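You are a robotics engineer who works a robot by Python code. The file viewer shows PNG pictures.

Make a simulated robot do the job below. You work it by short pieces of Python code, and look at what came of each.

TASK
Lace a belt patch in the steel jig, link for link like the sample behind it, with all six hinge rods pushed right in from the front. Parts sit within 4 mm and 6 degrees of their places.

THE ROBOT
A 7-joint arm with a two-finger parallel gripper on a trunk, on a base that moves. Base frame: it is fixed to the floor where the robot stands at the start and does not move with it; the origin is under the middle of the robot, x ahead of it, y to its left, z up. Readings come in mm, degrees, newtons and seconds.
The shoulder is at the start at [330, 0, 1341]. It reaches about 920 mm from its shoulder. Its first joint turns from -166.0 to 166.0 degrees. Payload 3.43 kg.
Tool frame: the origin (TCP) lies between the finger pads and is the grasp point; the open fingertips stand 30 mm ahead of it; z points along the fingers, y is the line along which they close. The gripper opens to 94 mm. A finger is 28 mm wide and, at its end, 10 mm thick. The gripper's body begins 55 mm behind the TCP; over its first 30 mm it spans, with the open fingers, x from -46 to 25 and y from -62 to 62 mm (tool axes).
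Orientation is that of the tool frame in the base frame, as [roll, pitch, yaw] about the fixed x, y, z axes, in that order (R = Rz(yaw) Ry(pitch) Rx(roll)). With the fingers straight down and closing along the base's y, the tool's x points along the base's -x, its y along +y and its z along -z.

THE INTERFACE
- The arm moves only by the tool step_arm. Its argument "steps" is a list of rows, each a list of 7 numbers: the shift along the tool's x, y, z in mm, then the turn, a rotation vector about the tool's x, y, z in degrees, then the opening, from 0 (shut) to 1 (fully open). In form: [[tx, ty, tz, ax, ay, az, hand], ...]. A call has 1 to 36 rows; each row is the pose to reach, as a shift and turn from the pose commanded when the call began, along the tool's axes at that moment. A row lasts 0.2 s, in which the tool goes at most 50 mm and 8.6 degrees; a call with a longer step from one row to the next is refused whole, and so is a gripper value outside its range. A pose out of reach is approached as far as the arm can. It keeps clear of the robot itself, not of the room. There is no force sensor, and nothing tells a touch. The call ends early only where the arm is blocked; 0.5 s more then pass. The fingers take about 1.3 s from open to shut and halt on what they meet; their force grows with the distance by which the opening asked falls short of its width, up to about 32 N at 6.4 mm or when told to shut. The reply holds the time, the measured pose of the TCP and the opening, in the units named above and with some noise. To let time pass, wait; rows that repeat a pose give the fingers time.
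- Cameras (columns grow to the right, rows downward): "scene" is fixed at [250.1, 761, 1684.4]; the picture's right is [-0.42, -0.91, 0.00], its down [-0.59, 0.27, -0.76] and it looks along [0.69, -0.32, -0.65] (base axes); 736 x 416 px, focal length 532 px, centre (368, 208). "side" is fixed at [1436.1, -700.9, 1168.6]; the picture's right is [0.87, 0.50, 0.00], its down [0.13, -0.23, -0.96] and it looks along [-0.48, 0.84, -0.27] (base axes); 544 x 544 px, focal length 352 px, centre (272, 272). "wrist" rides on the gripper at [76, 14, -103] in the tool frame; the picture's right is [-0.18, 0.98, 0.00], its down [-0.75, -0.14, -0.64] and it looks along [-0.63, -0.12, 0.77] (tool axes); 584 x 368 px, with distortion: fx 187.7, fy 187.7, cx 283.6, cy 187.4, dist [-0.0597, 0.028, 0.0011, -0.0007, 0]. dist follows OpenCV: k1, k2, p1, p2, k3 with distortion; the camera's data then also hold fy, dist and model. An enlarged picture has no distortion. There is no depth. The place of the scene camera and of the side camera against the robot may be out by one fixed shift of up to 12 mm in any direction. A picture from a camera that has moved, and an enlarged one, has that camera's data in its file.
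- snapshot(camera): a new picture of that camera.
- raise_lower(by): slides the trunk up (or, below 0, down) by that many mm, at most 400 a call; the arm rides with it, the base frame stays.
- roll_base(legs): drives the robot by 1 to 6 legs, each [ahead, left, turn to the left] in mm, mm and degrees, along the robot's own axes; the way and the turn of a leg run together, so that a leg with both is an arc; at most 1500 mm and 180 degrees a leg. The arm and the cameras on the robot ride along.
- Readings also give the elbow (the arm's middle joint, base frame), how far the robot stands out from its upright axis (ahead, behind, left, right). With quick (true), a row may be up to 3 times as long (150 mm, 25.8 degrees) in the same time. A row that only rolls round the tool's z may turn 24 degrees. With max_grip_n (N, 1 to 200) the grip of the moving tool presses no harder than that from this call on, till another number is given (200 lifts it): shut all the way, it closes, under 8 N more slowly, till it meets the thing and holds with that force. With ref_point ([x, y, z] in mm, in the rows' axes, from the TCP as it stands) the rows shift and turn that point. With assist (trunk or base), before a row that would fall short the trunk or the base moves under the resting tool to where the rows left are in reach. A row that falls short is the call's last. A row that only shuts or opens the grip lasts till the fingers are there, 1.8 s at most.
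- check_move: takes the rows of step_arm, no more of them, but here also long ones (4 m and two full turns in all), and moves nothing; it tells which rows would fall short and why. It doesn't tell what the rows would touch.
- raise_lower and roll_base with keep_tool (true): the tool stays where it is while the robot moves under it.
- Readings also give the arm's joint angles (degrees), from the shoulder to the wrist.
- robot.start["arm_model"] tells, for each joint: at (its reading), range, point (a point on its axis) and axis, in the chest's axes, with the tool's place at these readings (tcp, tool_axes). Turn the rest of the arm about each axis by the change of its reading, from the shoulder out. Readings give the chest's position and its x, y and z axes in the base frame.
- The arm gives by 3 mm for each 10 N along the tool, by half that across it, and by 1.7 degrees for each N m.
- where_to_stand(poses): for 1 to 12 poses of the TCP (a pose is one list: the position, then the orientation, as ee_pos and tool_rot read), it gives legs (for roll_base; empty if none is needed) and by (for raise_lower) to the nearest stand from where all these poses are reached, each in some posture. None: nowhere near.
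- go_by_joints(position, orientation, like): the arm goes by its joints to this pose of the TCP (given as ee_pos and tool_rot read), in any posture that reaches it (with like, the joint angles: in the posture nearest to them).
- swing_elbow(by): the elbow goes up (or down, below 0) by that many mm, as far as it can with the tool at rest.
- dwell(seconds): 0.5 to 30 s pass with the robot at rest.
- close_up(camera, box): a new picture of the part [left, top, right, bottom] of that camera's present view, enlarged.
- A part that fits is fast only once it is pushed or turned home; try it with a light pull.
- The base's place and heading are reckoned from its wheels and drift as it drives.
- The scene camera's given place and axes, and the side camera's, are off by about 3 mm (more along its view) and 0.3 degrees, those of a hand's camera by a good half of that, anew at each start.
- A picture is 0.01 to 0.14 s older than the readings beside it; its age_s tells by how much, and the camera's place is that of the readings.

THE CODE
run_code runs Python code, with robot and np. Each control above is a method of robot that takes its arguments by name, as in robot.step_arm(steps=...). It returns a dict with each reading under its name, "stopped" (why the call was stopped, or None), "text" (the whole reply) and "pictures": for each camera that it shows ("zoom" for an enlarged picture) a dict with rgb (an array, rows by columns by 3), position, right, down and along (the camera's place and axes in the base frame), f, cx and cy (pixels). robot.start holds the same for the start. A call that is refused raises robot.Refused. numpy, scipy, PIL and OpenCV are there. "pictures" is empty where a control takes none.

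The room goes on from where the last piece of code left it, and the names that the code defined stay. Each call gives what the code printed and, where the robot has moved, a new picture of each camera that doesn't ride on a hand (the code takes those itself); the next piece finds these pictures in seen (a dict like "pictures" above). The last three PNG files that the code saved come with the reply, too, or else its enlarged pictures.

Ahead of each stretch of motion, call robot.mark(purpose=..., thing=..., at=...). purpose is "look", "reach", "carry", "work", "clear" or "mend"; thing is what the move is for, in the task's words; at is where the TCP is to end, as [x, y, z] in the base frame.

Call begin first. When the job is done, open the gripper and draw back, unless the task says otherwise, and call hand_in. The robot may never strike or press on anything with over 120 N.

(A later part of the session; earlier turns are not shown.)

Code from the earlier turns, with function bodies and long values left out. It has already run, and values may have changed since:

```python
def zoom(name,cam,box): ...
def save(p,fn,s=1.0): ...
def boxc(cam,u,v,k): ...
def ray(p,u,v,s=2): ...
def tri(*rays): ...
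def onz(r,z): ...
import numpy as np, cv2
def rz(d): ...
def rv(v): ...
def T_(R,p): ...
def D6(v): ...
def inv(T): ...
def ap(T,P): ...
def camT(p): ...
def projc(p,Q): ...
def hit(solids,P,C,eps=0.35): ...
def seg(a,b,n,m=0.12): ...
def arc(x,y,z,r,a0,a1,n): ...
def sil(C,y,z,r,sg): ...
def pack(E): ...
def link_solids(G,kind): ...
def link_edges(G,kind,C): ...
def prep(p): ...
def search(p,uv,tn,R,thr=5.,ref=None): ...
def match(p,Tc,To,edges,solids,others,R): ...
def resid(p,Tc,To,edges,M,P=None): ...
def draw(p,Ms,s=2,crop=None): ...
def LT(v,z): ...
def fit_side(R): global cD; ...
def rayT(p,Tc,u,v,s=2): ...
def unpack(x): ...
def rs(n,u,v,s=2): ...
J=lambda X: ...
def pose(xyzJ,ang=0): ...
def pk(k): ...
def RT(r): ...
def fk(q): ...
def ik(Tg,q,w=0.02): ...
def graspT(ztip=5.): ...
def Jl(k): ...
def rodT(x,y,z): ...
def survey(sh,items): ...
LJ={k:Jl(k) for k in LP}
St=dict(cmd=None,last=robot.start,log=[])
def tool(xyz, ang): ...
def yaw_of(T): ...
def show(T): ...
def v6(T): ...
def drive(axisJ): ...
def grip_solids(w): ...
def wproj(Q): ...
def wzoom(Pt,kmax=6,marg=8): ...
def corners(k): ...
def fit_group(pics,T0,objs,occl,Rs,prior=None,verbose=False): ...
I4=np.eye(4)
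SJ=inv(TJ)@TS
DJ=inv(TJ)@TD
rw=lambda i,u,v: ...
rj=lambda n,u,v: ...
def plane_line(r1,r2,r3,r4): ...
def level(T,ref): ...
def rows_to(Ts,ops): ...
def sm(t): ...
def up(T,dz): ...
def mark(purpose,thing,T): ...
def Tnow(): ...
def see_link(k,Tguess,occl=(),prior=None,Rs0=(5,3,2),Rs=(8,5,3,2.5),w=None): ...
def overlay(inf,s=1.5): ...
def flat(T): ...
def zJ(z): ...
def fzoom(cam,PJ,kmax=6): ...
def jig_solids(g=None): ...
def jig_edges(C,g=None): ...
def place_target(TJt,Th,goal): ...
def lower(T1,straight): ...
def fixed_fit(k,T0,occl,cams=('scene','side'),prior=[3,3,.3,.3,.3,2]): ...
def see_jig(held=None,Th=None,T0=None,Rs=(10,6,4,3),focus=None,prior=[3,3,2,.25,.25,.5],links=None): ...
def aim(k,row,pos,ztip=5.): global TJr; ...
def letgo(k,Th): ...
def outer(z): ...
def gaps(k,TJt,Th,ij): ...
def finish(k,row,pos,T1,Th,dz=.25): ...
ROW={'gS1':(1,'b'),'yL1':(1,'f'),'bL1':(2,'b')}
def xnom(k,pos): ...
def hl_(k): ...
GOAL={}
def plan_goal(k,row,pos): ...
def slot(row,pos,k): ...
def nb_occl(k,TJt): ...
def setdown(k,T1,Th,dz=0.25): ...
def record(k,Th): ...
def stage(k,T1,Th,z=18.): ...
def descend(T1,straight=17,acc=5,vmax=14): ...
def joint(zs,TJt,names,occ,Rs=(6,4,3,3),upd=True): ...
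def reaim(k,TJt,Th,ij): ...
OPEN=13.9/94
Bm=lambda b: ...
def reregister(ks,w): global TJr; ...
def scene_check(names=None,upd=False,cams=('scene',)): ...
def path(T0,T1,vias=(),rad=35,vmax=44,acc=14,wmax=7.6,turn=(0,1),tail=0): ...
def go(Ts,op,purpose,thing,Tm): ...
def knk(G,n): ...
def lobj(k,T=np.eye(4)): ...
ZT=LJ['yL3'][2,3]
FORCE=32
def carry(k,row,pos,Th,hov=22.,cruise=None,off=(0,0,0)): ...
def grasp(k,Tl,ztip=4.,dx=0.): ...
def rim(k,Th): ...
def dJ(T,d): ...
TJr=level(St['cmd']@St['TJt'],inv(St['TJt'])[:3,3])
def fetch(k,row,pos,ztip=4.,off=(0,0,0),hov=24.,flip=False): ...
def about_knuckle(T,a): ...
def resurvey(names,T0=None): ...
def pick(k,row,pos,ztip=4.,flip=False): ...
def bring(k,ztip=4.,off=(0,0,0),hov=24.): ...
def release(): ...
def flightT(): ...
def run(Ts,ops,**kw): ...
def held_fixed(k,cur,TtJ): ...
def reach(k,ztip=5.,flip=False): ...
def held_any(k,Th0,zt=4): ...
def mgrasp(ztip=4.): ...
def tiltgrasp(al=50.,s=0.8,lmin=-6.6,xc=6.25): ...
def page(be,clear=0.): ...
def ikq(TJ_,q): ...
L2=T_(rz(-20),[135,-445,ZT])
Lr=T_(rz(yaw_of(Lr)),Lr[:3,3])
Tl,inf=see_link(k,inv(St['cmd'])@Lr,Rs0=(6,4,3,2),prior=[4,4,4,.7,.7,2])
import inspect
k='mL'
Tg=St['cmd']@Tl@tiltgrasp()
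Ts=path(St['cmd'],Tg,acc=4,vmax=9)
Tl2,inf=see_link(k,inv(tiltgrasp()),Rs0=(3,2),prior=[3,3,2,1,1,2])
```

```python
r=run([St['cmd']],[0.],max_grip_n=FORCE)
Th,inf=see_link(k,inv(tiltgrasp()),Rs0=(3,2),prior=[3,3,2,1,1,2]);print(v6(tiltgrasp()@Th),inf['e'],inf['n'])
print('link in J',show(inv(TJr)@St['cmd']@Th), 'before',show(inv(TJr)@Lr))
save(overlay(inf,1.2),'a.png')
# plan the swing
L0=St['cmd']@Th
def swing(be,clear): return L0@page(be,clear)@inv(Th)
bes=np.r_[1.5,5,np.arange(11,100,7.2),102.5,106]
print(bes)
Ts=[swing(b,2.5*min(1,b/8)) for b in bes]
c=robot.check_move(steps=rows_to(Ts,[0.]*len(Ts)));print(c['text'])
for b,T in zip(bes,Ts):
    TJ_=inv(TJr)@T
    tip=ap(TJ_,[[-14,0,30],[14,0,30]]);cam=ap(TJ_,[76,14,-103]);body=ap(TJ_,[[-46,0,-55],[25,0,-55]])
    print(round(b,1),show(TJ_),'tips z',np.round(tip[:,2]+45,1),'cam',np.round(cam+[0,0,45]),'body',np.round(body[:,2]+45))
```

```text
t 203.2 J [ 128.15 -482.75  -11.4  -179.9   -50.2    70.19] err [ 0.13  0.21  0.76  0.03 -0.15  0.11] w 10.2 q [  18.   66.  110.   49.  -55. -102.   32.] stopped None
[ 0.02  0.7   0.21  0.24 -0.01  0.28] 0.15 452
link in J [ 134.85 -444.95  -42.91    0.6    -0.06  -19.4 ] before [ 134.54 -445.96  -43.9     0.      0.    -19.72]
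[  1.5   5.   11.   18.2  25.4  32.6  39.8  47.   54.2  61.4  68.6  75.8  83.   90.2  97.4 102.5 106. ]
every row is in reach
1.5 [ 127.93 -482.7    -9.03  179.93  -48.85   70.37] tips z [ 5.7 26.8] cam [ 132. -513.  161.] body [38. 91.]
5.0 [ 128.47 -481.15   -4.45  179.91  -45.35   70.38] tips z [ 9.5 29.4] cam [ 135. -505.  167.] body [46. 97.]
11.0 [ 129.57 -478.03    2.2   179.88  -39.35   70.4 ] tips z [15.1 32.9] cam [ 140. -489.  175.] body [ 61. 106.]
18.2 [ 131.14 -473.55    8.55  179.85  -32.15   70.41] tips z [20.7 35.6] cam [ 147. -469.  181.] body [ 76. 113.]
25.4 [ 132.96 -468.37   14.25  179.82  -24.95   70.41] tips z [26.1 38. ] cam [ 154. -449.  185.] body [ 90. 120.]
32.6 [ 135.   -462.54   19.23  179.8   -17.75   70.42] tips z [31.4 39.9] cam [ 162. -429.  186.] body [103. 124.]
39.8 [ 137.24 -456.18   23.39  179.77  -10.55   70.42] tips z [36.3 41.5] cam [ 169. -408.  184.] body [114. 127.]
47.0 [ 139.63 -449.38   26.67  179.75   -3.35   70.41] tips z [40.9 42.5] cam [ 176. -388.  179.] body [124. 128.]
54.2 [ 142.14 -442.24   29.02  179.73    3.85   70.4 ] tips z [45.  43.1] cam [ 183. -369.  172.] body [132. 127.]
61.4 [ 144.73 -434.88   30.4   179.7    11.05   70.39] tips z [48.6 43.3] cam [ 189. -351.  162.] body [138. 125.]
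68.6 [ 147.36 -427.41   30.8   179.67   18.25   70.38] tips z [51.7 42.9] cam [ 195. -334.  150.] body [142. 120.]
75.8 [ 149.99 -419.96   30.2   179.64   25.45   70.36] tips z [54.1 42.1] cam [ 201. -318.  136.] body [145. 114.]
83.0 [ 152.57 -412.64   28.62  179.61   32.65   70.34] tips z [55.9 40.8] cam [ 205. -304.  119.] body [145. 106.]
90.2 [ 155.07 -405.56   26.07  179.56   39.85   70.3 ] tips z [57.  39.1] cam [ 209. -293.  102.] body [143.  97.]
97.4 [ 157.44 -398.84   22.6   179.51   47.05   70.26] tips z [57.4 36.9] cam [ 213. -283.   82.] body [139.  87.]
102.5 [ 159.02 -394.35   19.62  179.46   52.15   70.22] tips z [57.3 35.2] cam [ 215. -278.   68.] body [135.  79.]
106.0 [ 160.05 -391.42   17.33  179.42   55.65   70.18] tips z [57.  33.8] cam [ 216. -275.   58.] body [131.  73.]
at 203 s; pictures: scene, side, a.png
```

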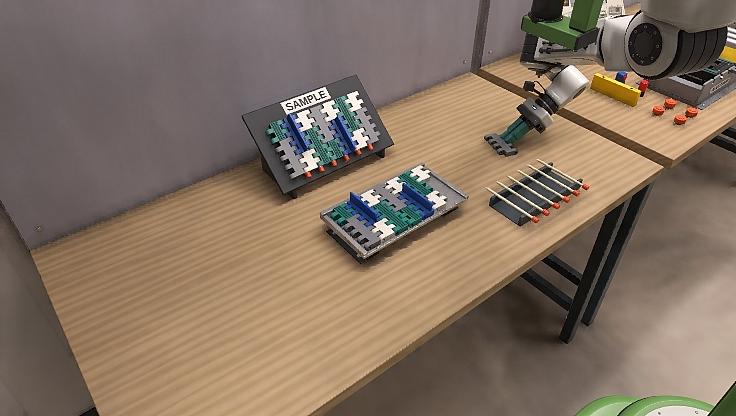

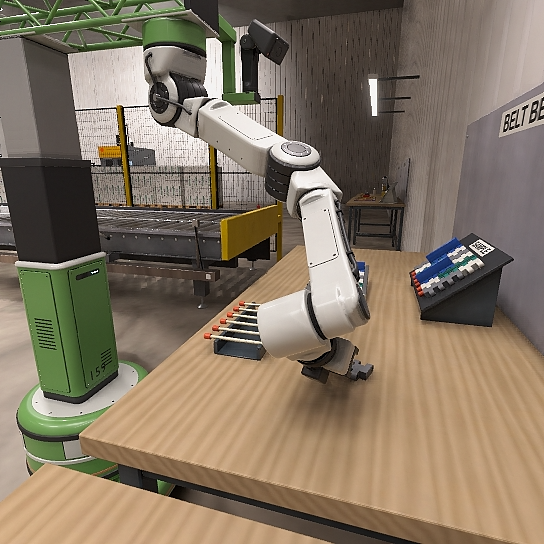

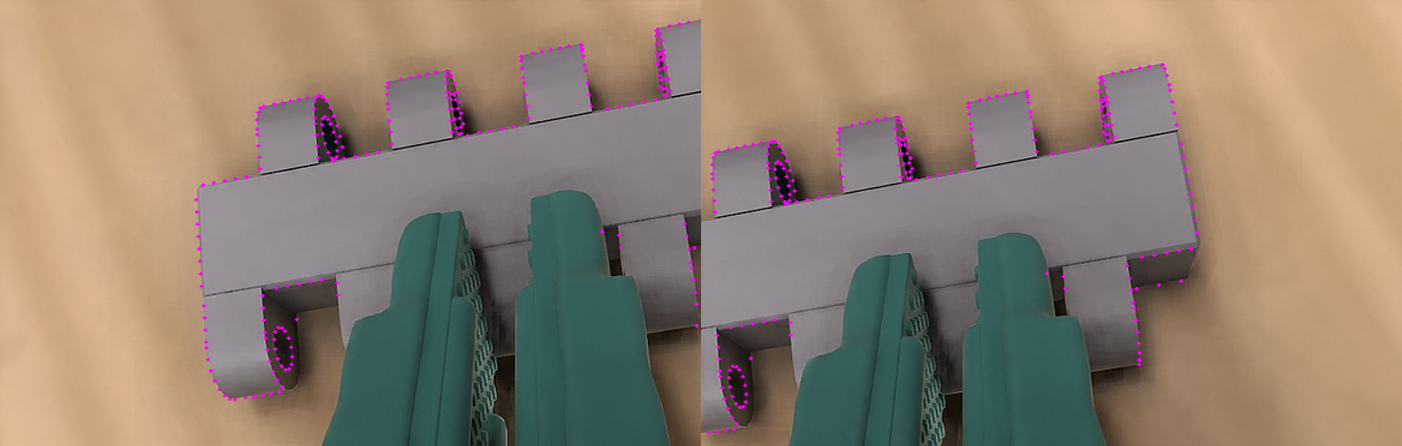

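```python
Ts=[swing(b,2.0*min(1,b/8)) for b in bes]
mark('mend','long grey link',Ts[-1])
r=run(Ts,0.)
Th2,inf=see_link(k,Th,Rs0=(4,3,2),prior=[3,3,3,8,2,2]);print('slip',v6(inv(Th)@Th2),inf['e'],inf['n'])
cur=inv(TJr)@St['cmd']@Th2;print(show(cur),'far knuckle axis',ap(cur,[[-40,20,7.9],[40,20,7.9]]))
save(overlay(inf,1.2),'a.png')
z=fzoom('side',ap(cur,corners(k)*[1.3,1.5,1.5]));save(z,'b.png',1.5)
z=fzoom('scene',ap(cur,corners(k)*[1.3,1.5,1.5]));save(z,'c.png',1.5)
```

```text
t 207.1 J [ 158.99 -389.01   14.5   179.4    55.8    70.09] err [ 3.   -1.82 -0.27  0.06 -0.15  0.05] w 10.2 q [ -41.   44.   86.   59. -105.  -76.  104.] stopped None
slip [-0.02  0.07 -0.08  0.02  0.03 -0.01] 0.16 453
[ 140.61 -428.43  -11.47 -105.39   -0.07  -19.43] far knuckle axis [[ 103.68 -412.96  -32.9 ]
 [ 179.13 -439.57  -32.8 ]]
at 207 s; pictures: scene, side, a.png, b.png, c.png
```

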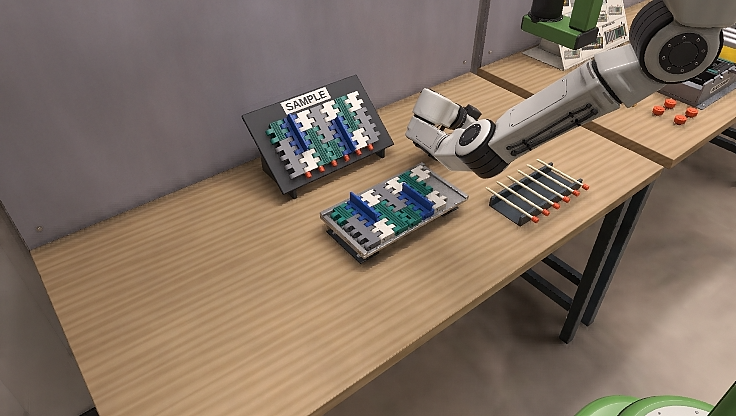

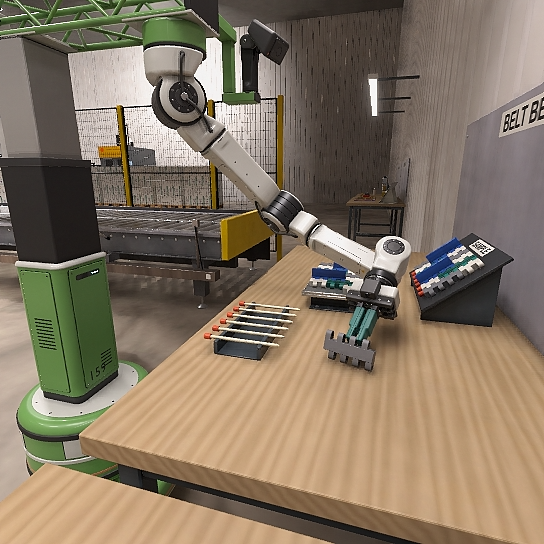

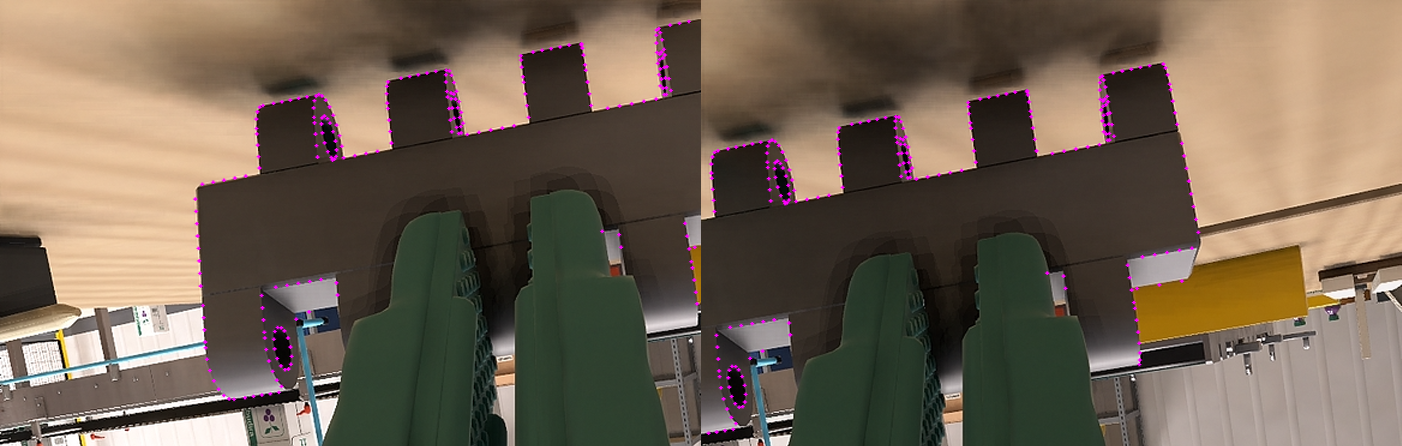

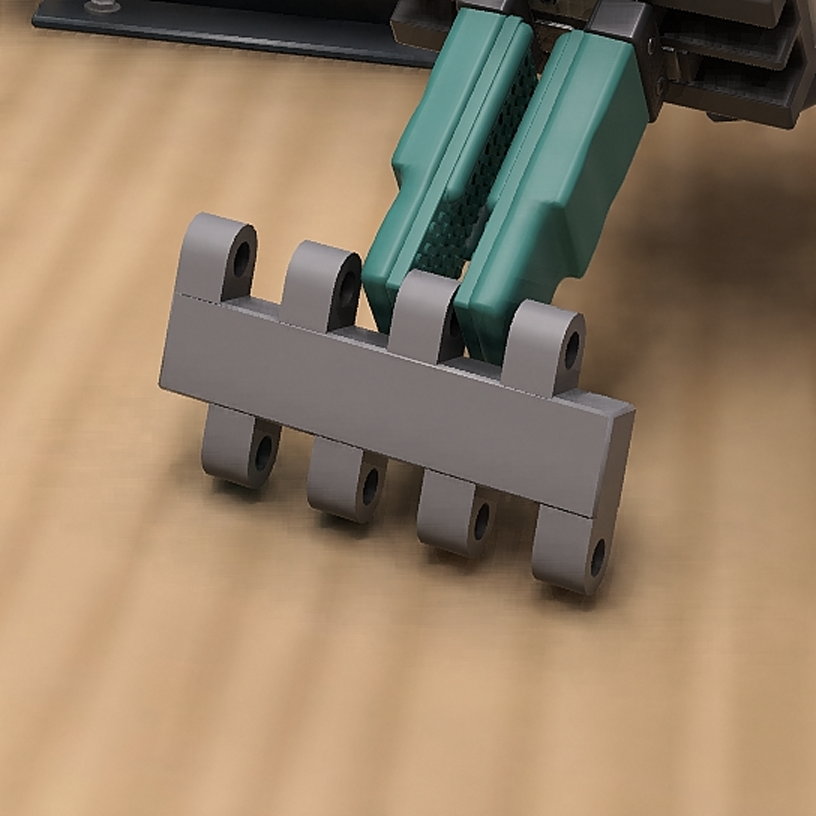

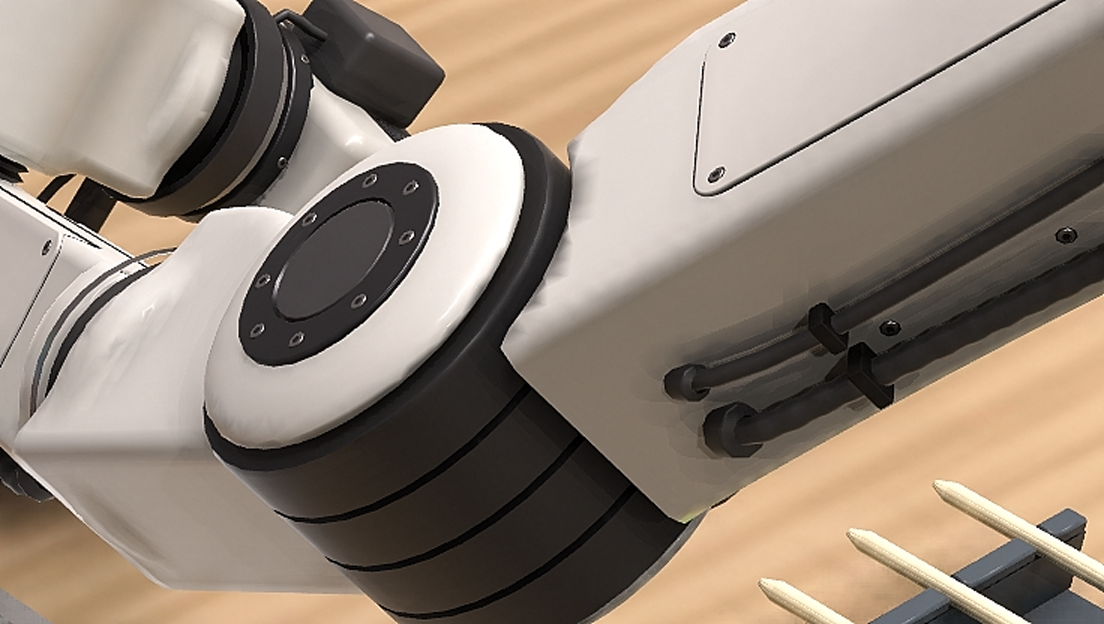

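```python
TtJ=inv(TJr)@RT(St['last']);cur=TtJ@Th2
z=fzoom('side',ap(cur,corners(k)*[1.2,1.4,1.4]))
Tf,i=fit_group([(z,DJ)],cur,[lobj(k)],[(TtJ,grip_solids(10.2))],[20,12,8,5,3],prior=[3,3,3,.5,.5,.5]);i['zs']=[z]
print(show(Tf),i['e'],i['n'],ap(Tf,[[-40,20,7.9],[40,20,7.9]]), 'by reading',ap(cur,[[-40,20,7.9],[40,20,7.9]]))
print('L2 (on table)',show(L2))
save(overlay(i,1.5),'a.png')
```

```text
[ 141.12 -424.45  -14.32 -106.09   -0.16  -19.12] 0.09 346 [[ 104.06 -409.43  -35.84]
 [ 179.65 -435.64  -35.61]] by reading [[ 102.55 -410.61  -35.14]
 [ 177.96 -437.31  -35.03]]
L2 (on table) [ 135.   -445.    -45.01    0.      0.    -20.  ]
at 207 s; pictures: a.png
```

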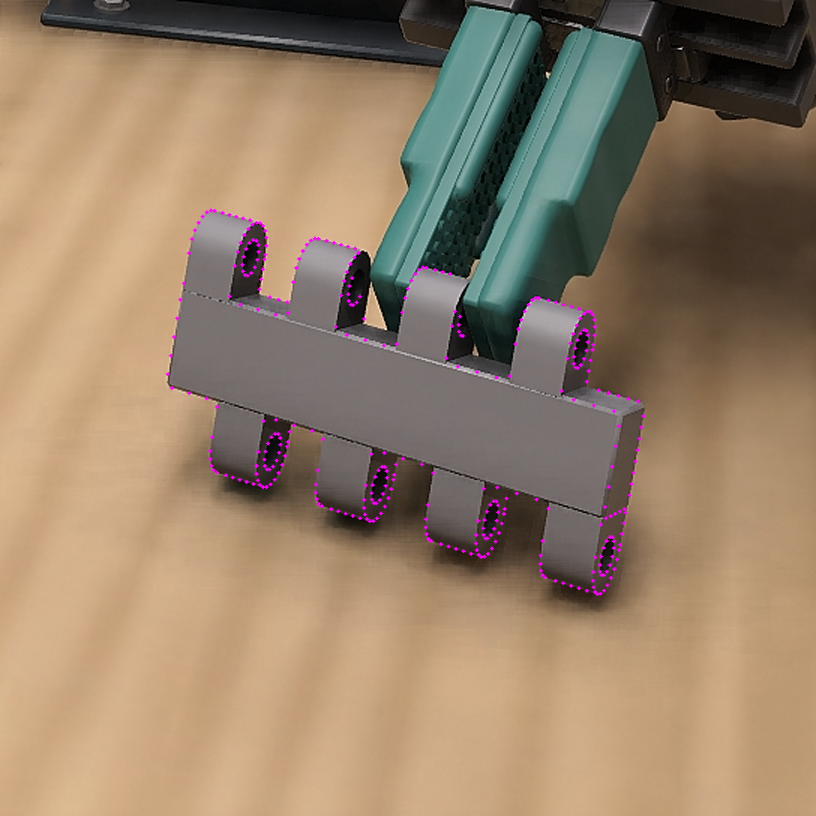

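```python
Lc=St['cmd']@Th2
A0=ap(Lc,[6.25,-20,7.9]);B0=ap(Lc,[6.25,20,7.9]);ax=Lc[:3,0].copy();ax[2]=0;ax/=np.linalg.norm(ax)
u=np.cross([0,0,1],ax);print('u heading in J',np.degrees(np.arctan2(u[1],u[0]))-yaw_of(TJr))
th0=np.degrees(np.arctan2((A0-B0)@u,(A0-B0)[2]));print(th0)
def lay(th,dphi,dz):
    A=B0+u*(40*np.sin(np.radians(th))+7.9*np.radians(th-th0)+4*(th-th0)/60)+np.array([0,0,40*np.cos(np.radians(th))-dz])
    return T_(I4[:3,:3],A)@T_(rv(ax*dphi),[0,0,0])@T_(I4[:3,:3],-A0)@St['cmd']
seq=[(th0,0,1.6),(th0+2,0,2.0),(23,0,2.0),(30,1,2.0),(38,3.5,2.0),(46,7,2.0),(54,11.5,2.0),(62,16.5,2.0),(68.5,21,2.0),(73,24.5,2.0),(75,26,2.0)]
Ts=[lay(*s) for s in seq]
print(robot.check_move(steps=rows_to(Ts,[0.]*len(Ts)))['text'])
off=inv(TJr)@RT(St['last']);off=off[:3,3]-(inv(TJr)@St['cmd'])[:3,3]
for s,T in zip(seq,Ts):
    TJ_=inv(TJr)@T;TJ_[:3,3]+=off
    tip=ap(TJ_,[[-14,0,30],[14,0,30]]);cam=ap(TJ_,[76,14,-103])
    print(np.round(s,1),show(TJ_),'tips z',np.round(tip[:,2]+45,1),'cam',np.round(cam+[0,0,45]))
```

```text
u heading in J 70.5729655834251
15.386584593438812
every row is in reach
[15.4  0.   1.6] [ 159.03 -389.03   12.9   179.42   55.65   70.18] tips z [52.5 29.4] cam [ 215. -273.   53.]
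[17.4  0.   2. ] [ 159.61 -387.38   12.1   179.42   55.65   70.18] tips z [51.7 28.6] cam [ 215. -271.   53.]
[23.  0.  2.] [ 161.22 -382.83   10.75  179.42   55.65   70.18] tips z [50.4 27.3] cam [ 217. -267.   51.]
[30.  1.  2.] [ 163.08 -377.54    9.07  179.43   54.65   70.19] tips z [48.1 25.3] cam [ 219. -261.   52.]
[38.   3.5  2. ] [ 164.99 -372.14    7.17  179.46   52.15   70.21] tips z [44.8 22.7] cam [ 221. -256.   55.]
[46.  7.  2.] [ 166.63 -367.47    5.1   179.49   48.65   70.24] tips z [40.8 19.8] cam [ 222. -252.   61.]
[54.  11.5  2. ] [ 167.96 -363.7     2.89  179.53   44.15   70.26] tips z [36.1 16.6] cam [ 223. -249.   69.]
[62.  16.5  2. ] [ 168.98 -360.82    0.33  179.56   39.15   70.29] tips z [30.9 13.2] cam [ 223. -249.   77.]
[68.5 21.   2. ] [ 169.54 -359.23   -1.95  179.59   34.65   70.3 ] tips z [26.3 10.4] cam [ 223. -250.   85.]
[73.  24.5  2. ] [ 169.76 -358.61   -3.58  179.61   31.15   70.31] tips z [23.   8.5] cam [ 222. -252.   90.]
[75. 26.  2.] [ 169.83 -358.41   -4.37  179.62   29.65   70.32] tips z [21.5  7.6] cam [ 222. -253.   93.]
at 207 s; pictures: scene, side
```

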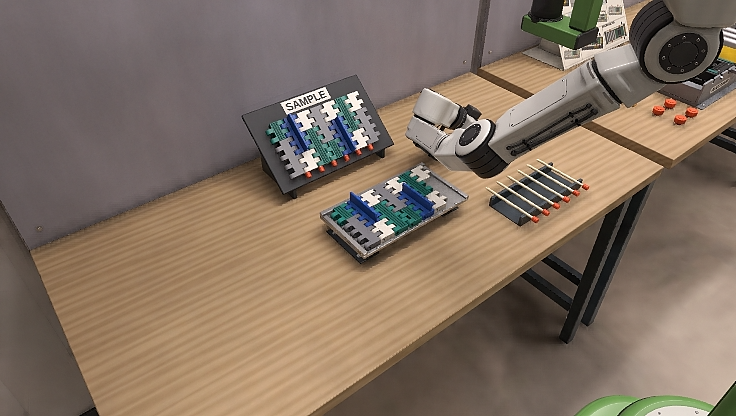

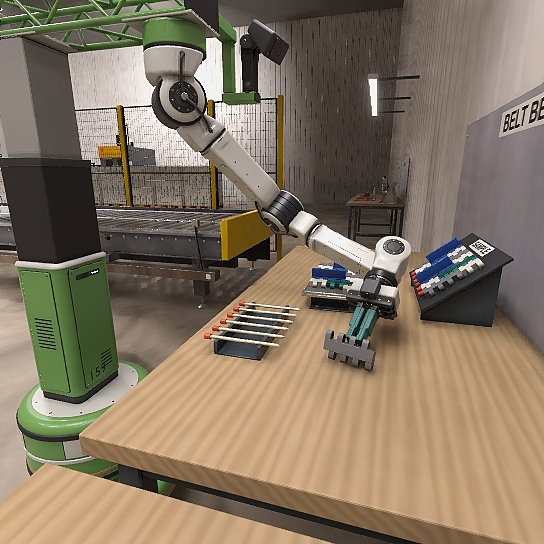

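```python
mark('mend','long grey link',Ts[-1])
r=run(Ts,0.,max_grip_n=14)
TtJ=inv(TJr)@RT(r)
Lg=inv(TJr)@lay(75,0,2)@Th2;Aj=ap(TtJ@Th2,[6.25,-20,7.9]);axJ=TJr[:3,:3].T@ax
Lg=T_(I4[:3,:3],Aj)@T_(rv(-axJ*(75-th0+26)),[0,0,0])@T_(I4[:3,:3],-Aj)@TtJ@Th2
z=fzoom('side',ap(Lg,corners(k)*[1.3,1.6,1.6]));save(z,'b.png',1.5)
Tf,i=fit_group([(z,DJ)],Lg,[lobj(k)],[(TtJ,grip_solids(10.2))],[25,18,12,8,5,3],prior=[3,5,3,5,.5,1]);i['zs']=[z]
print(show(Lg),show(Tf),i['e'],i['n'],ap(Tf,[[0,20,7.9],[0,-20,7.9]]))
save(overlay(i,1.5),'b.png')
w=robot.snapshot(camera='wrist')['pictures']['wrist'];save(w,'a.png',1.5)
```

```text
t 209.7 J [ 171.03 -360.78   -1.5   179.9    29.7    70.09] err [-0.19  0.11 -0.5   0.4  -0.05  0.2 ] w 10.6 q [-41.  55.  96.  70. -88. -68.  85.] stopped None
[ 151.03 -398.32  -21.51 -165.05   -0.38  -19.64] [ 150.5  -397.76  -23.08 -158.72   -0.02  -19.87] 0.14 321 [[ 145.15 -412.6   -37.7 ]
 [ 157.81 -377.54  -23.18]]
at 210 s; pictures: scene, side, b.png, a.png
```

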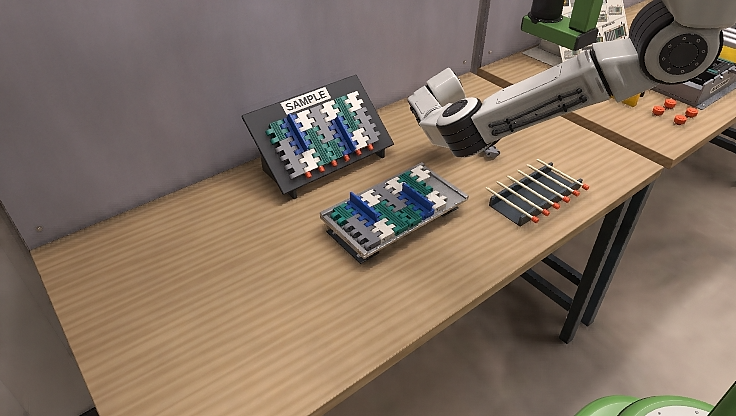

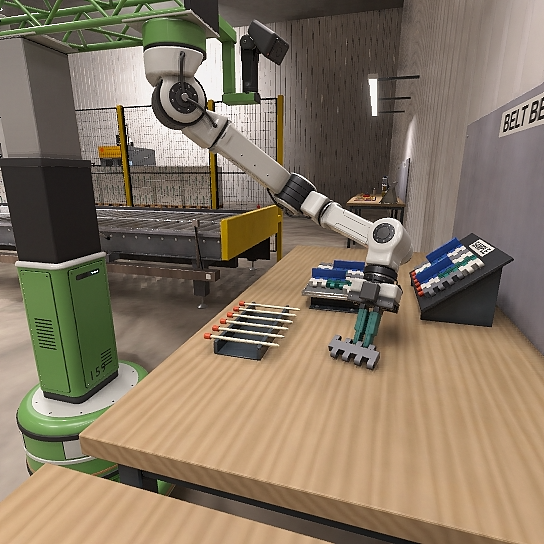

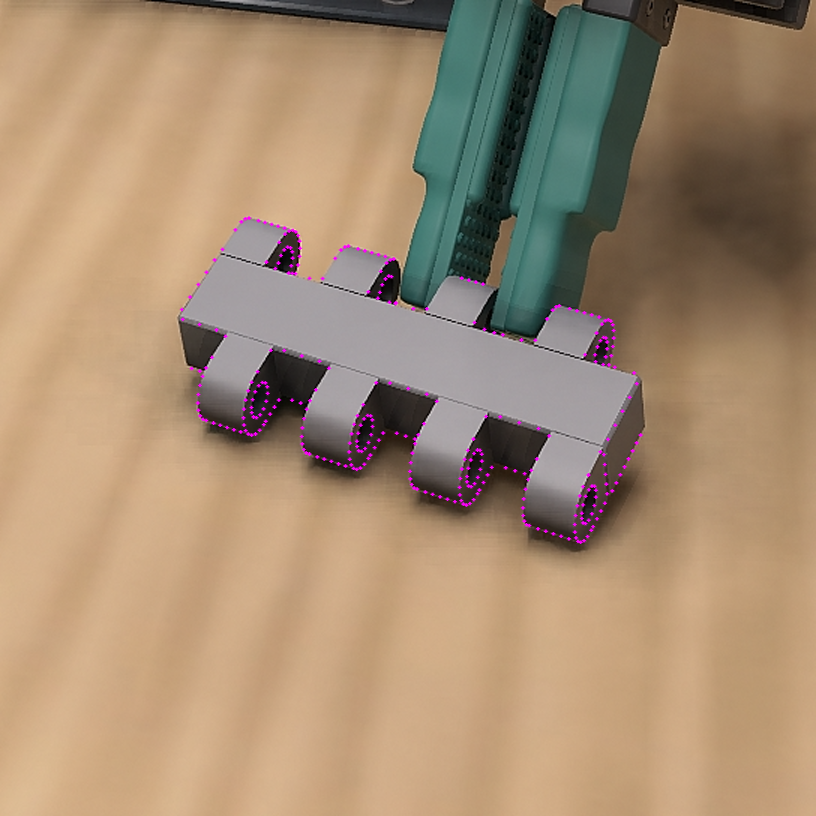

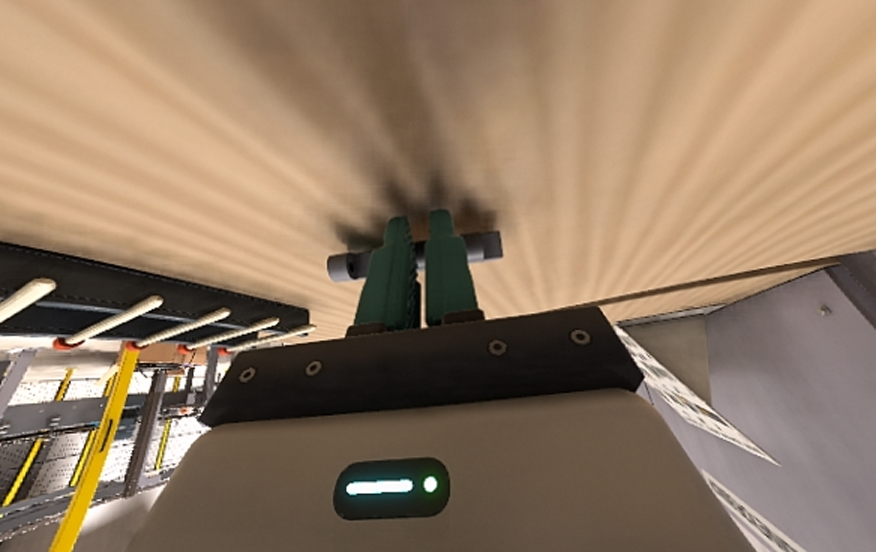

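```python
Ts=[lay(78,28.5,2.),lay(83,33.5,2.),lay(86,37,2.),lay(87,38,2.)]
for T in Ts:
    TJ_=inv(TJr)@T;print(show(TJ_),np.round(ap(TJ_,[[-14,0,30],[14,0,30]])[:,2]+45,1))
r=run(Ts,0.)
mark('clear','long grey link',St['cmd']);r=release()
TtJ=inv(TJr)@RT(r)
Lg=T_(rz(-19.9),[152,-393,ZT])
z=fzoom('side',ap(Lg,corners('yL2')*[1.3,1.6,1.6]))
Tf,i=fit_group([(z,DJ)],Lg,[lobj('yL2')],[(TtJ,grip_solids(13.9))],[18,12,8,5,3],prior=[3,5,1,3,.5,1]);i['zs']=[z]
print(show(Tf),i['e'],i['n'],i['nv'])
save(overlay(i,1.5),'b.png')
```

```text
[ 183.46 -325.34   -4.27  179.74    1.15   70.35] [11.  10.5]
[ 183.28 -325.86   -2.81  179.76   -3.85   70.35] [11.3 13.2]
[ 182.96 -326.76   -1.58  179.77   -7.35   70.35] [11.9 15.5]
[ 182.86 -327.03   -1.36  179.78   -8.35   70.35] [11.9 16. ]
Traceback (most recent call last):
  File "code93", line 4, in <module>
    r=run(Ts,0.)
  File "code64", line 4, in run
    r=robot.step_arm(steps=rows_to(Ts,ops),**kw);St['cmd']=Ts[-1].copy();St['last']=r;St['open']=ops[-1]
Refused: row 1 steps farther than a row can; nothing moved
at 210 s; pictures: scene, side
```

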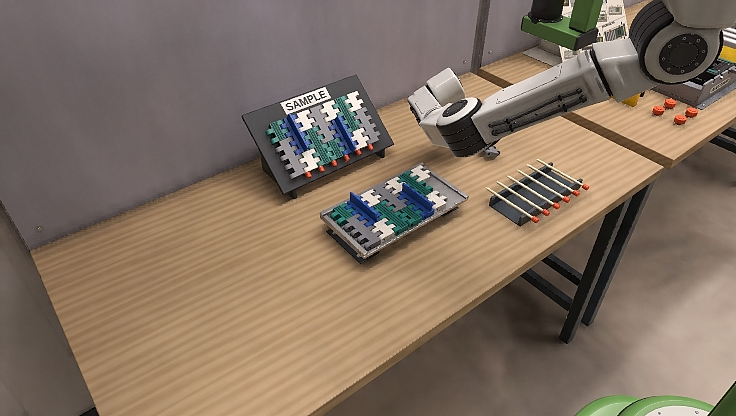

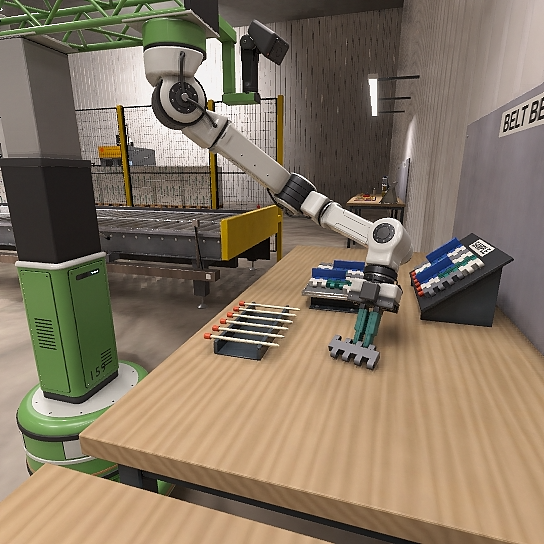

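```python
C0=Lc@inv(Th2)
def lay(th,dphi,dz):
    A=B0+u*(40*np.sin(np.radians(th))+7.9*np.radians(th-th0)+4*(th-th0)/60)+np.array([0,0,40*np.cos(np.radians(th))-dz])
    return T_(I4[:3,:3],A)@T_(rv(ax*dphi),[0,0,0])@T_(I4[:3,:3],-A0)@C0
print(v6(inv(St['cmd'])@lay(75,26,2.)))
assert np.abs(v6(inv(St['cmd'])@lay(75,26,2.))).max()<.05
Ts=[lay(78,28.5,2.),lay(83,33.5,2.),lay(86,37,2.),lay(87,38,2.)]
for T in Ts:
    TJ_=inv(TJr)@T;h=ap(TJ_,[[-14,0,30],[14,0,30]])[:,2]+45;print(show(TJ_),np.round(h,1));assert h.min()>4.5
r=run(Ts,0.)
mark('clear','long grey link',St['cmd']);r=release()
TtJ=inv(TJr)@RT(r)
Lg=T_(rz(-19.9),[152,-393,ZT])
z=fzoom('side',ap(Lg,corners('yL2')*[1.3,1.6,1.6]))
Tf,i=fit_group([(z,DJ)],Lg,[lobj('yL2')],[(TtJ,grip_solids(13.9))],[18,12,8,5,3],prior=[3,5,1,3,.5,1]);i['zs']=[z]
print(show(Tf),i['e'],i['n'],i['nv'])
save(overlay(i,1.5),'b.png')
```

```text
[ 0.  0.  0.  0. -0.  0.]
[ 170.93 -360.72   -3.19  179.63   27.15   70.32] [21.5  8.7]
[ 170.76 -361.2    -5.    179.65   22.15   70.33] [17.5  6.9]
[ 170.52 -361.9    -6.06  179.67   18.65   70.34] [15.  6.]
[ 170.45 -362.1    -6.48  179.67   17.65   70.34] [14.2  5.7]
t 210.9 J [ 171.51 -361.31   -7.2   179.9    17.4    70.29] err [1.27 0.74 0.36 0.24 0.25 0.05] w 10.6 q [-38.  59.  99.  74. -79. -68.  73.] stopped None
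t 211.8 J [ 171.03 -362.01   -8.3   179.9    17.6    70.39] err [ 0.82  0.51  1.66  0.21  0.05 -0.05] w 13.6 q [-38.  59.  99.  74. -79. -68.  73.] stopped None
[ 153.86 -393.5   -46.17    0.04   -0.01  -16.51] 0.19 360 370
at 212 s; pictures: scene, side, b.png
```

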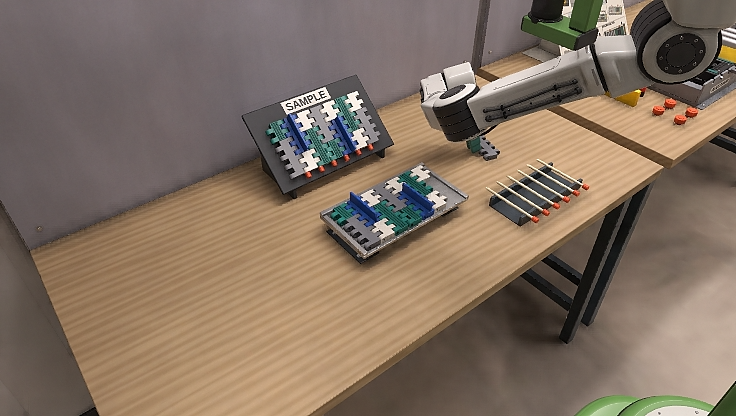

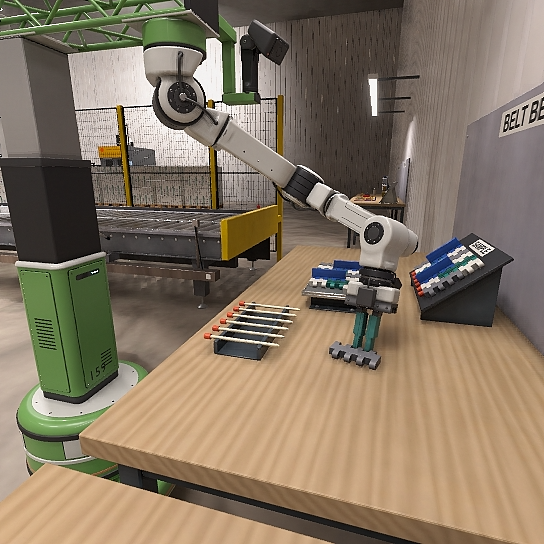

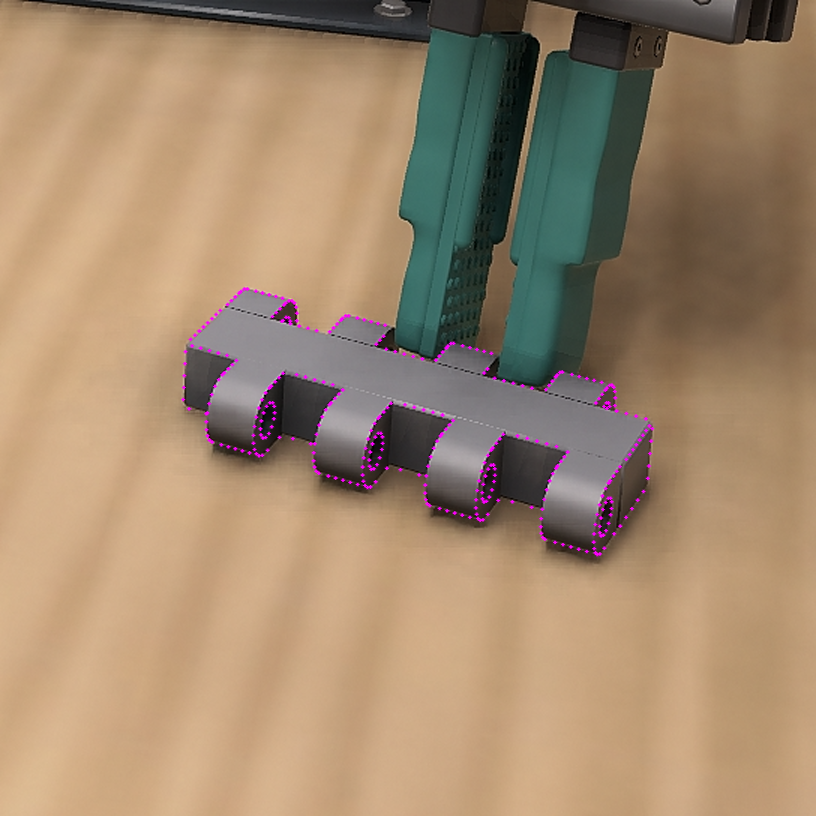

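```python
k='yL2'
Lg=T_(rz(-16.5),[153.9,-395,ZT])
zs=[(z,DJ),(fzoom('scene',ap(Lg,corners(k)*[1.1,1.2,1.2])),SJ)]
Tf,i=fit_group(zs[:1],Lg,[lobj(k)],[(TtJ,grip_solids(13.9))],[12,8,5,3],prior=[5,5,.01,.01,.01,1]);print(show(Tf),i['e'],i['n'])
LJ[k]=Tf
plan_goal(k,7,'f');print(show(GOAL[k]))
Tg=flat(TJr@LJ[k]@graspT(4.));T1=up(Tg,22);T0=St['cmd']
v1=ap(T0,[0,0,-27]);v1[2]=T1[2,3]+9
v2=T1[:3,3]+[0,0,9]
Ts=path(T0,T1,vias=[v1,v2],rad=[(10,20),(20,7)],turn=(13,8),acc=8,vmax=25,tail=8)
for T in Ts:
    P=ap(inv(TJr@LJ[k])@T,[[-14,0,30],[14,0,30]]);print(np.round(P,1).tolist())
```

```text
[ 153.93 -395.68  -45.02   -0.     -0.    -16.59] 0.31 359
goal yL2 54.12 -119.9 margins 0.44 0.44
[  54.12 -119.9    -0.2     0.      0.      0.  ]
[[5.3, 15.7, 18.1], [6.7, 42.4, 9.7]]
[[5.4, 19.0, 28.4], [6.8, 45.7, 20.0]]
[[5.2, 19.8, 35.9], [6.5, 46.7, 28.1]]
[[3.7, 12.9, 38.7], [4.9, 40.0, 31.9]]
[[1.4, 0.2, 38.0], [2.2, 27.8, 33.0]]
[[-1.9, -17.3, 36.2], [-1.5, 10.6, 34.0]]
[[-4.5, -31.2, 34.7], [-4.4, -3.2, 34.2]]
[[-5.9, -38.7, 31.8], [-5.9, -10.7, 31.8]]
[[-6.3, -40.7, 27.9], [-6.3, -12.7, 27.9]]
[[-6.3, -40.7, 26.0], [-6.3, -12.7, 26.0]]
at 212 s; pictures: 704_zoom.png
```

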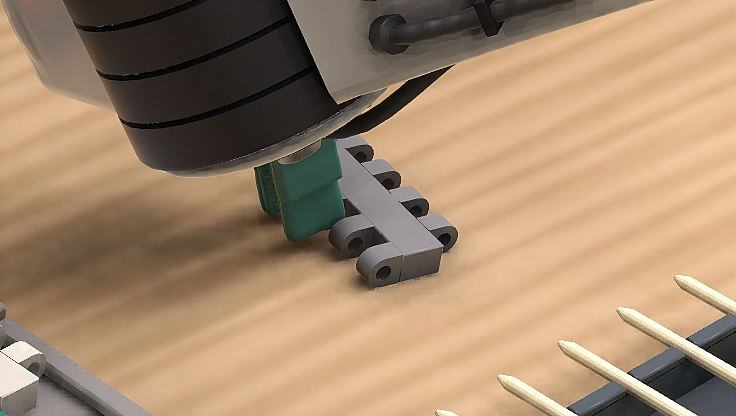

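```python
r=go(Ts,OPEN,'reach','long grey link',Tg)
Tl,inf=see_link(k,inv(St['cmd'])@TJr@LJ[k],prior=[5,5,3,.3,.3,2],Rs0=(6,4,3,2));print('grasp from here',v6(Tl@graspT(4.)),inf['n'],inf['nv'],inf['e'])
save(overlay(inf,1.5),'a.png')
```

```text
t 214.1 J [ 139.72 -419.78   10.7  -179.9    -0.2    73.29] err [-0.45 -0.48  0.29  0.1   0.2   0.12] w 13.8 q [-25.  65. 102.  82. -66. -76.  44.] stopped None
grasp from here [-0.93 -0.32 21.44 -0.05 -0.2  -0.03] 614 638 0.17
at 214 s; pictures: scene, side, a.png
```

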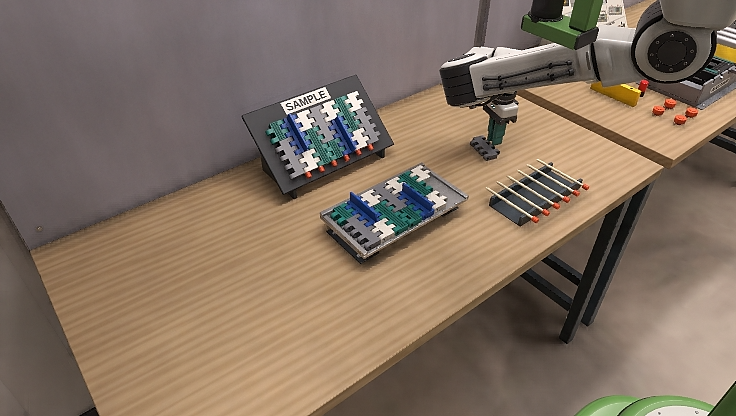

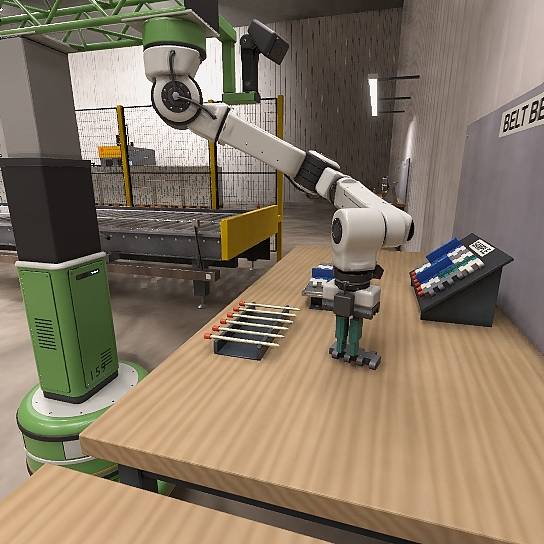

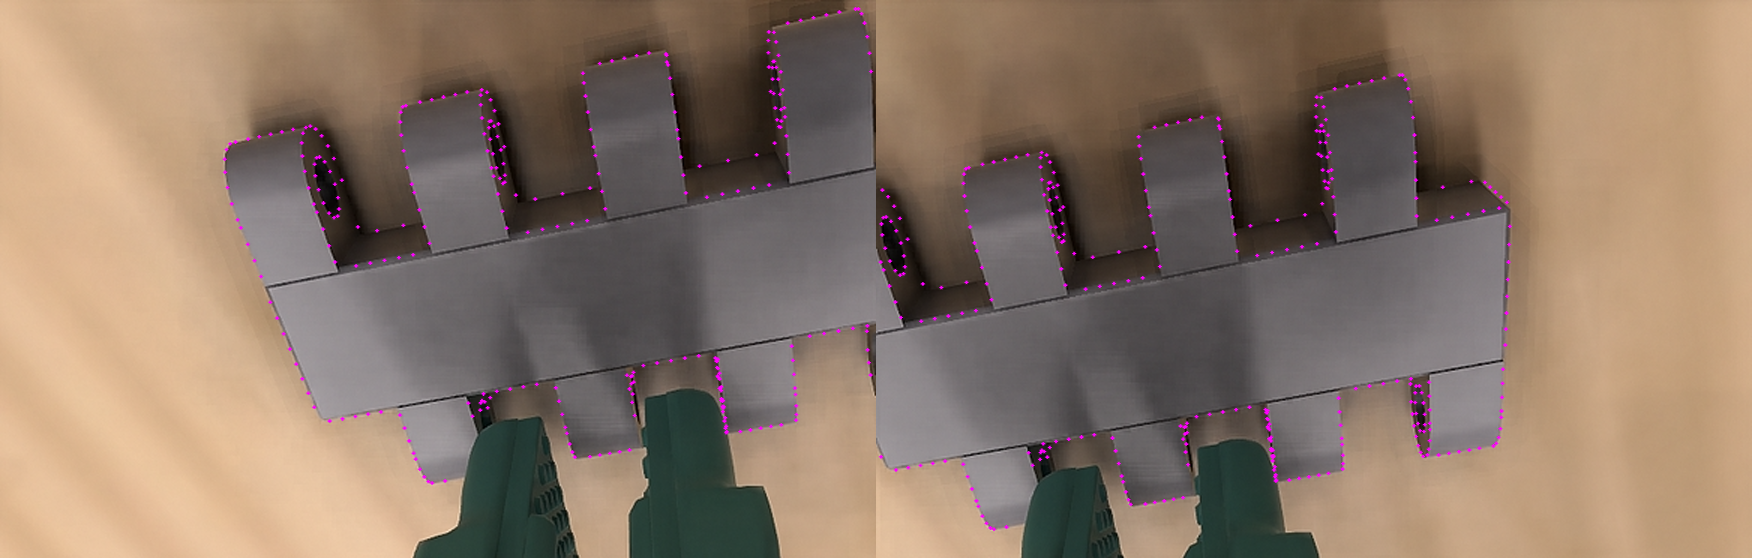

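```python
Th=grasp(k,Tl,4.,0)
mark('carry','long grey link',flat(TJr@GOAL[k]@graspT(4.)));run(path(St['cmd'],up(St['cmd'],16),acc=4,vmax=8),0.)
Th2,inf=see_link(k,Th,Rs0=(4,3,2),prior=[3,3,3,5,2,2]);d=v6(inv(Th)@Th2);print('after lift',d,inf['e']);save(overlay(inf,1.2),'a.png')
```

```text
t 216.1 J [ 139.31 -420.61  -11.3  -179.9    -0.2    73.29] err [-0.44 -0.31  0.85  0.1   0.2   0.15] w 10.4 q [-24.  64. 103.  79. -66. -74.  45.] stopped None
gripped [ 0.11  0.64 -0.   -0.08 -0.09  0.25] 496 0.21
t 217.2 J [ 139.94 -420.56    4.2  -179.9    -0.2    73.29] err [-0.21  0.28  1.35  0.1   0.2   0.15] w 10.3 q [-25.  65. 103.  81. -66. -75.  44.] stopped None
after lift [-0.01 -0.02  0.02 -0.09  0.06 -0.01] 0.15
at 217 s; pictures: scene, side, a.png
```

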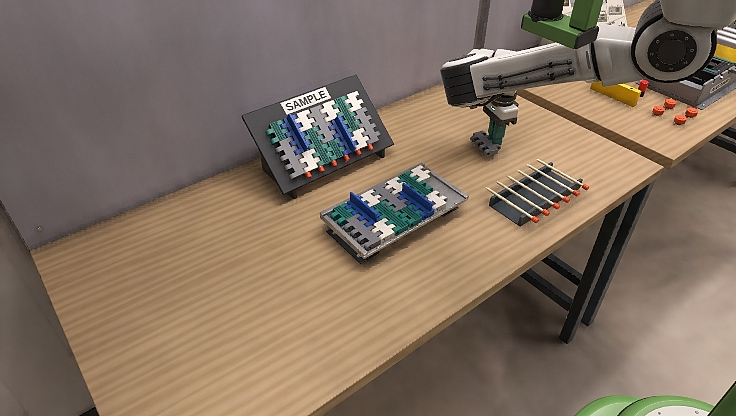

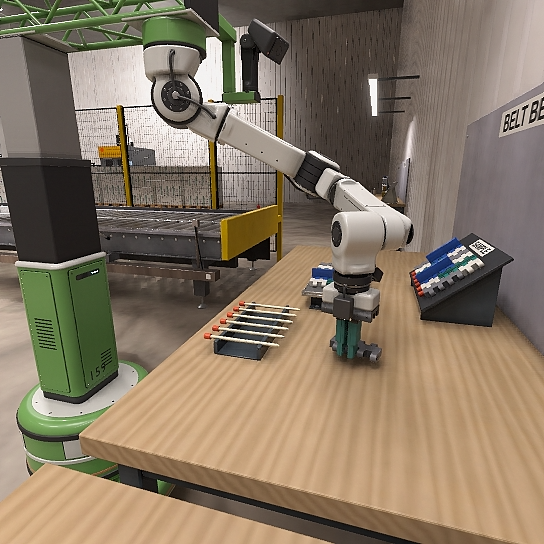

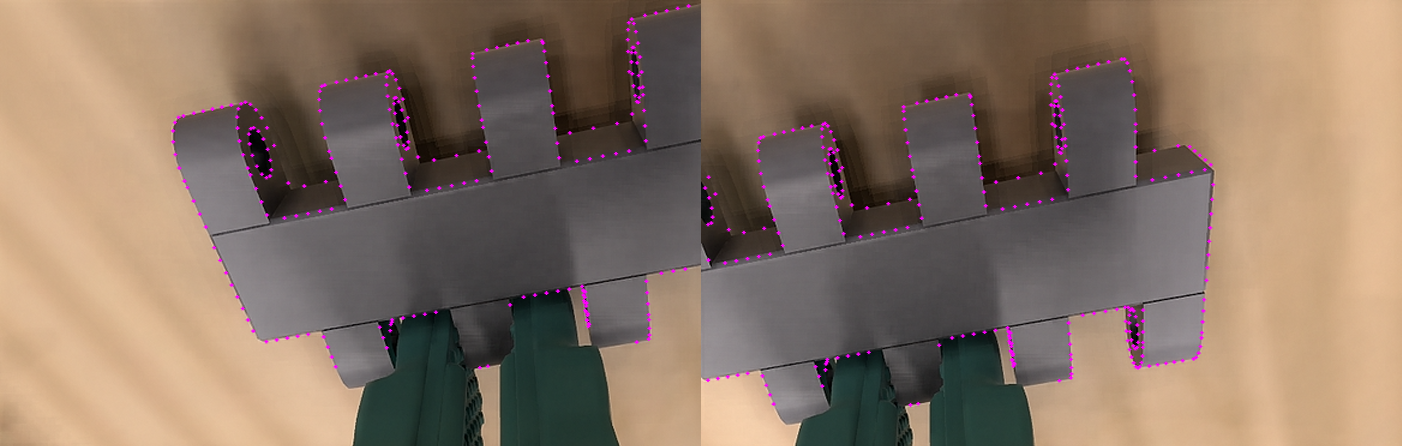

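```python
row,pos=ROW[k]
Tp=flat(TJr@GOAL[k]@inv(Th2));T1=up(Tp,22);T0=St['cmd'];zc=Tp[2,3]+34
Ts=path(T0,T1,vias=[[*T0[:2,3],zc],[*T1[:2,3],zc]],rad=[(50,70),(35,6)],turn=(25,25),acc=7,vmax=28,tail=10)
for T in Ts[::2]: print(show(inv(TJr)@T@Th2))
r=go(Ts,0.,'carry','long grey link',Tp)
Th,TJt,T1,inf,ij=aim(k,row,pos,4.)
save(overlay(inf,1.2),'a.png');save(overlay(ij,1),'b.png')
```

```text
[ 153.61 -395.9   -24.53   -0.17   -0.03  -16.32]
[ 152.7  -393.37    1.17   -0.17   -0.03  -16.17]
[ 146.29 -375.58   23.56   -0.17   -0.03  -15.  ]
[ 134.7  -343.22   33.05   -0.17   -0.03  -13.1 ]
[ 116.95 -294.32   33.72   -0.17   -0.03   -9.74]
[  97.49 -241.24   33.72   -0.17   -0.03   -5.82]
[  78.19 -188.33   33.72   -0.17   -0.03   -2.34]
[  61.46 -141.51   33.49   -0.17   -0.03   -0.16]
[  54.2  -120.18   28.53   -0.17   -0.03   -0.  ]
[  54.14 -120.     21.72   -0.17   -0.03   -0.  ]
t 221.3 J [  49.65 -146.62   56.   -179.5    -0.1    89.79] err [ 0.68  1.98 -0.29  0.5   0.1  -0.03] w 10.3 q [-72.  75. 114. 110. -67. -75.  46.] stopped None
in hand [ 0.12  0.61  0.04 -0.24 -0.03  0.23] 518 0.21
held in J [  54.3  -119.65   21.5     0.15    0.24    0.17] 1299 1306 0.37 shift [ 0.33 -0.35 -0.81 -0.38 -0.27 -0.17]
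move [-0.24 -0.26 21.7   0.    0.    0.17]
at 221 s; pictures: scene, side, a.png, b.png
```

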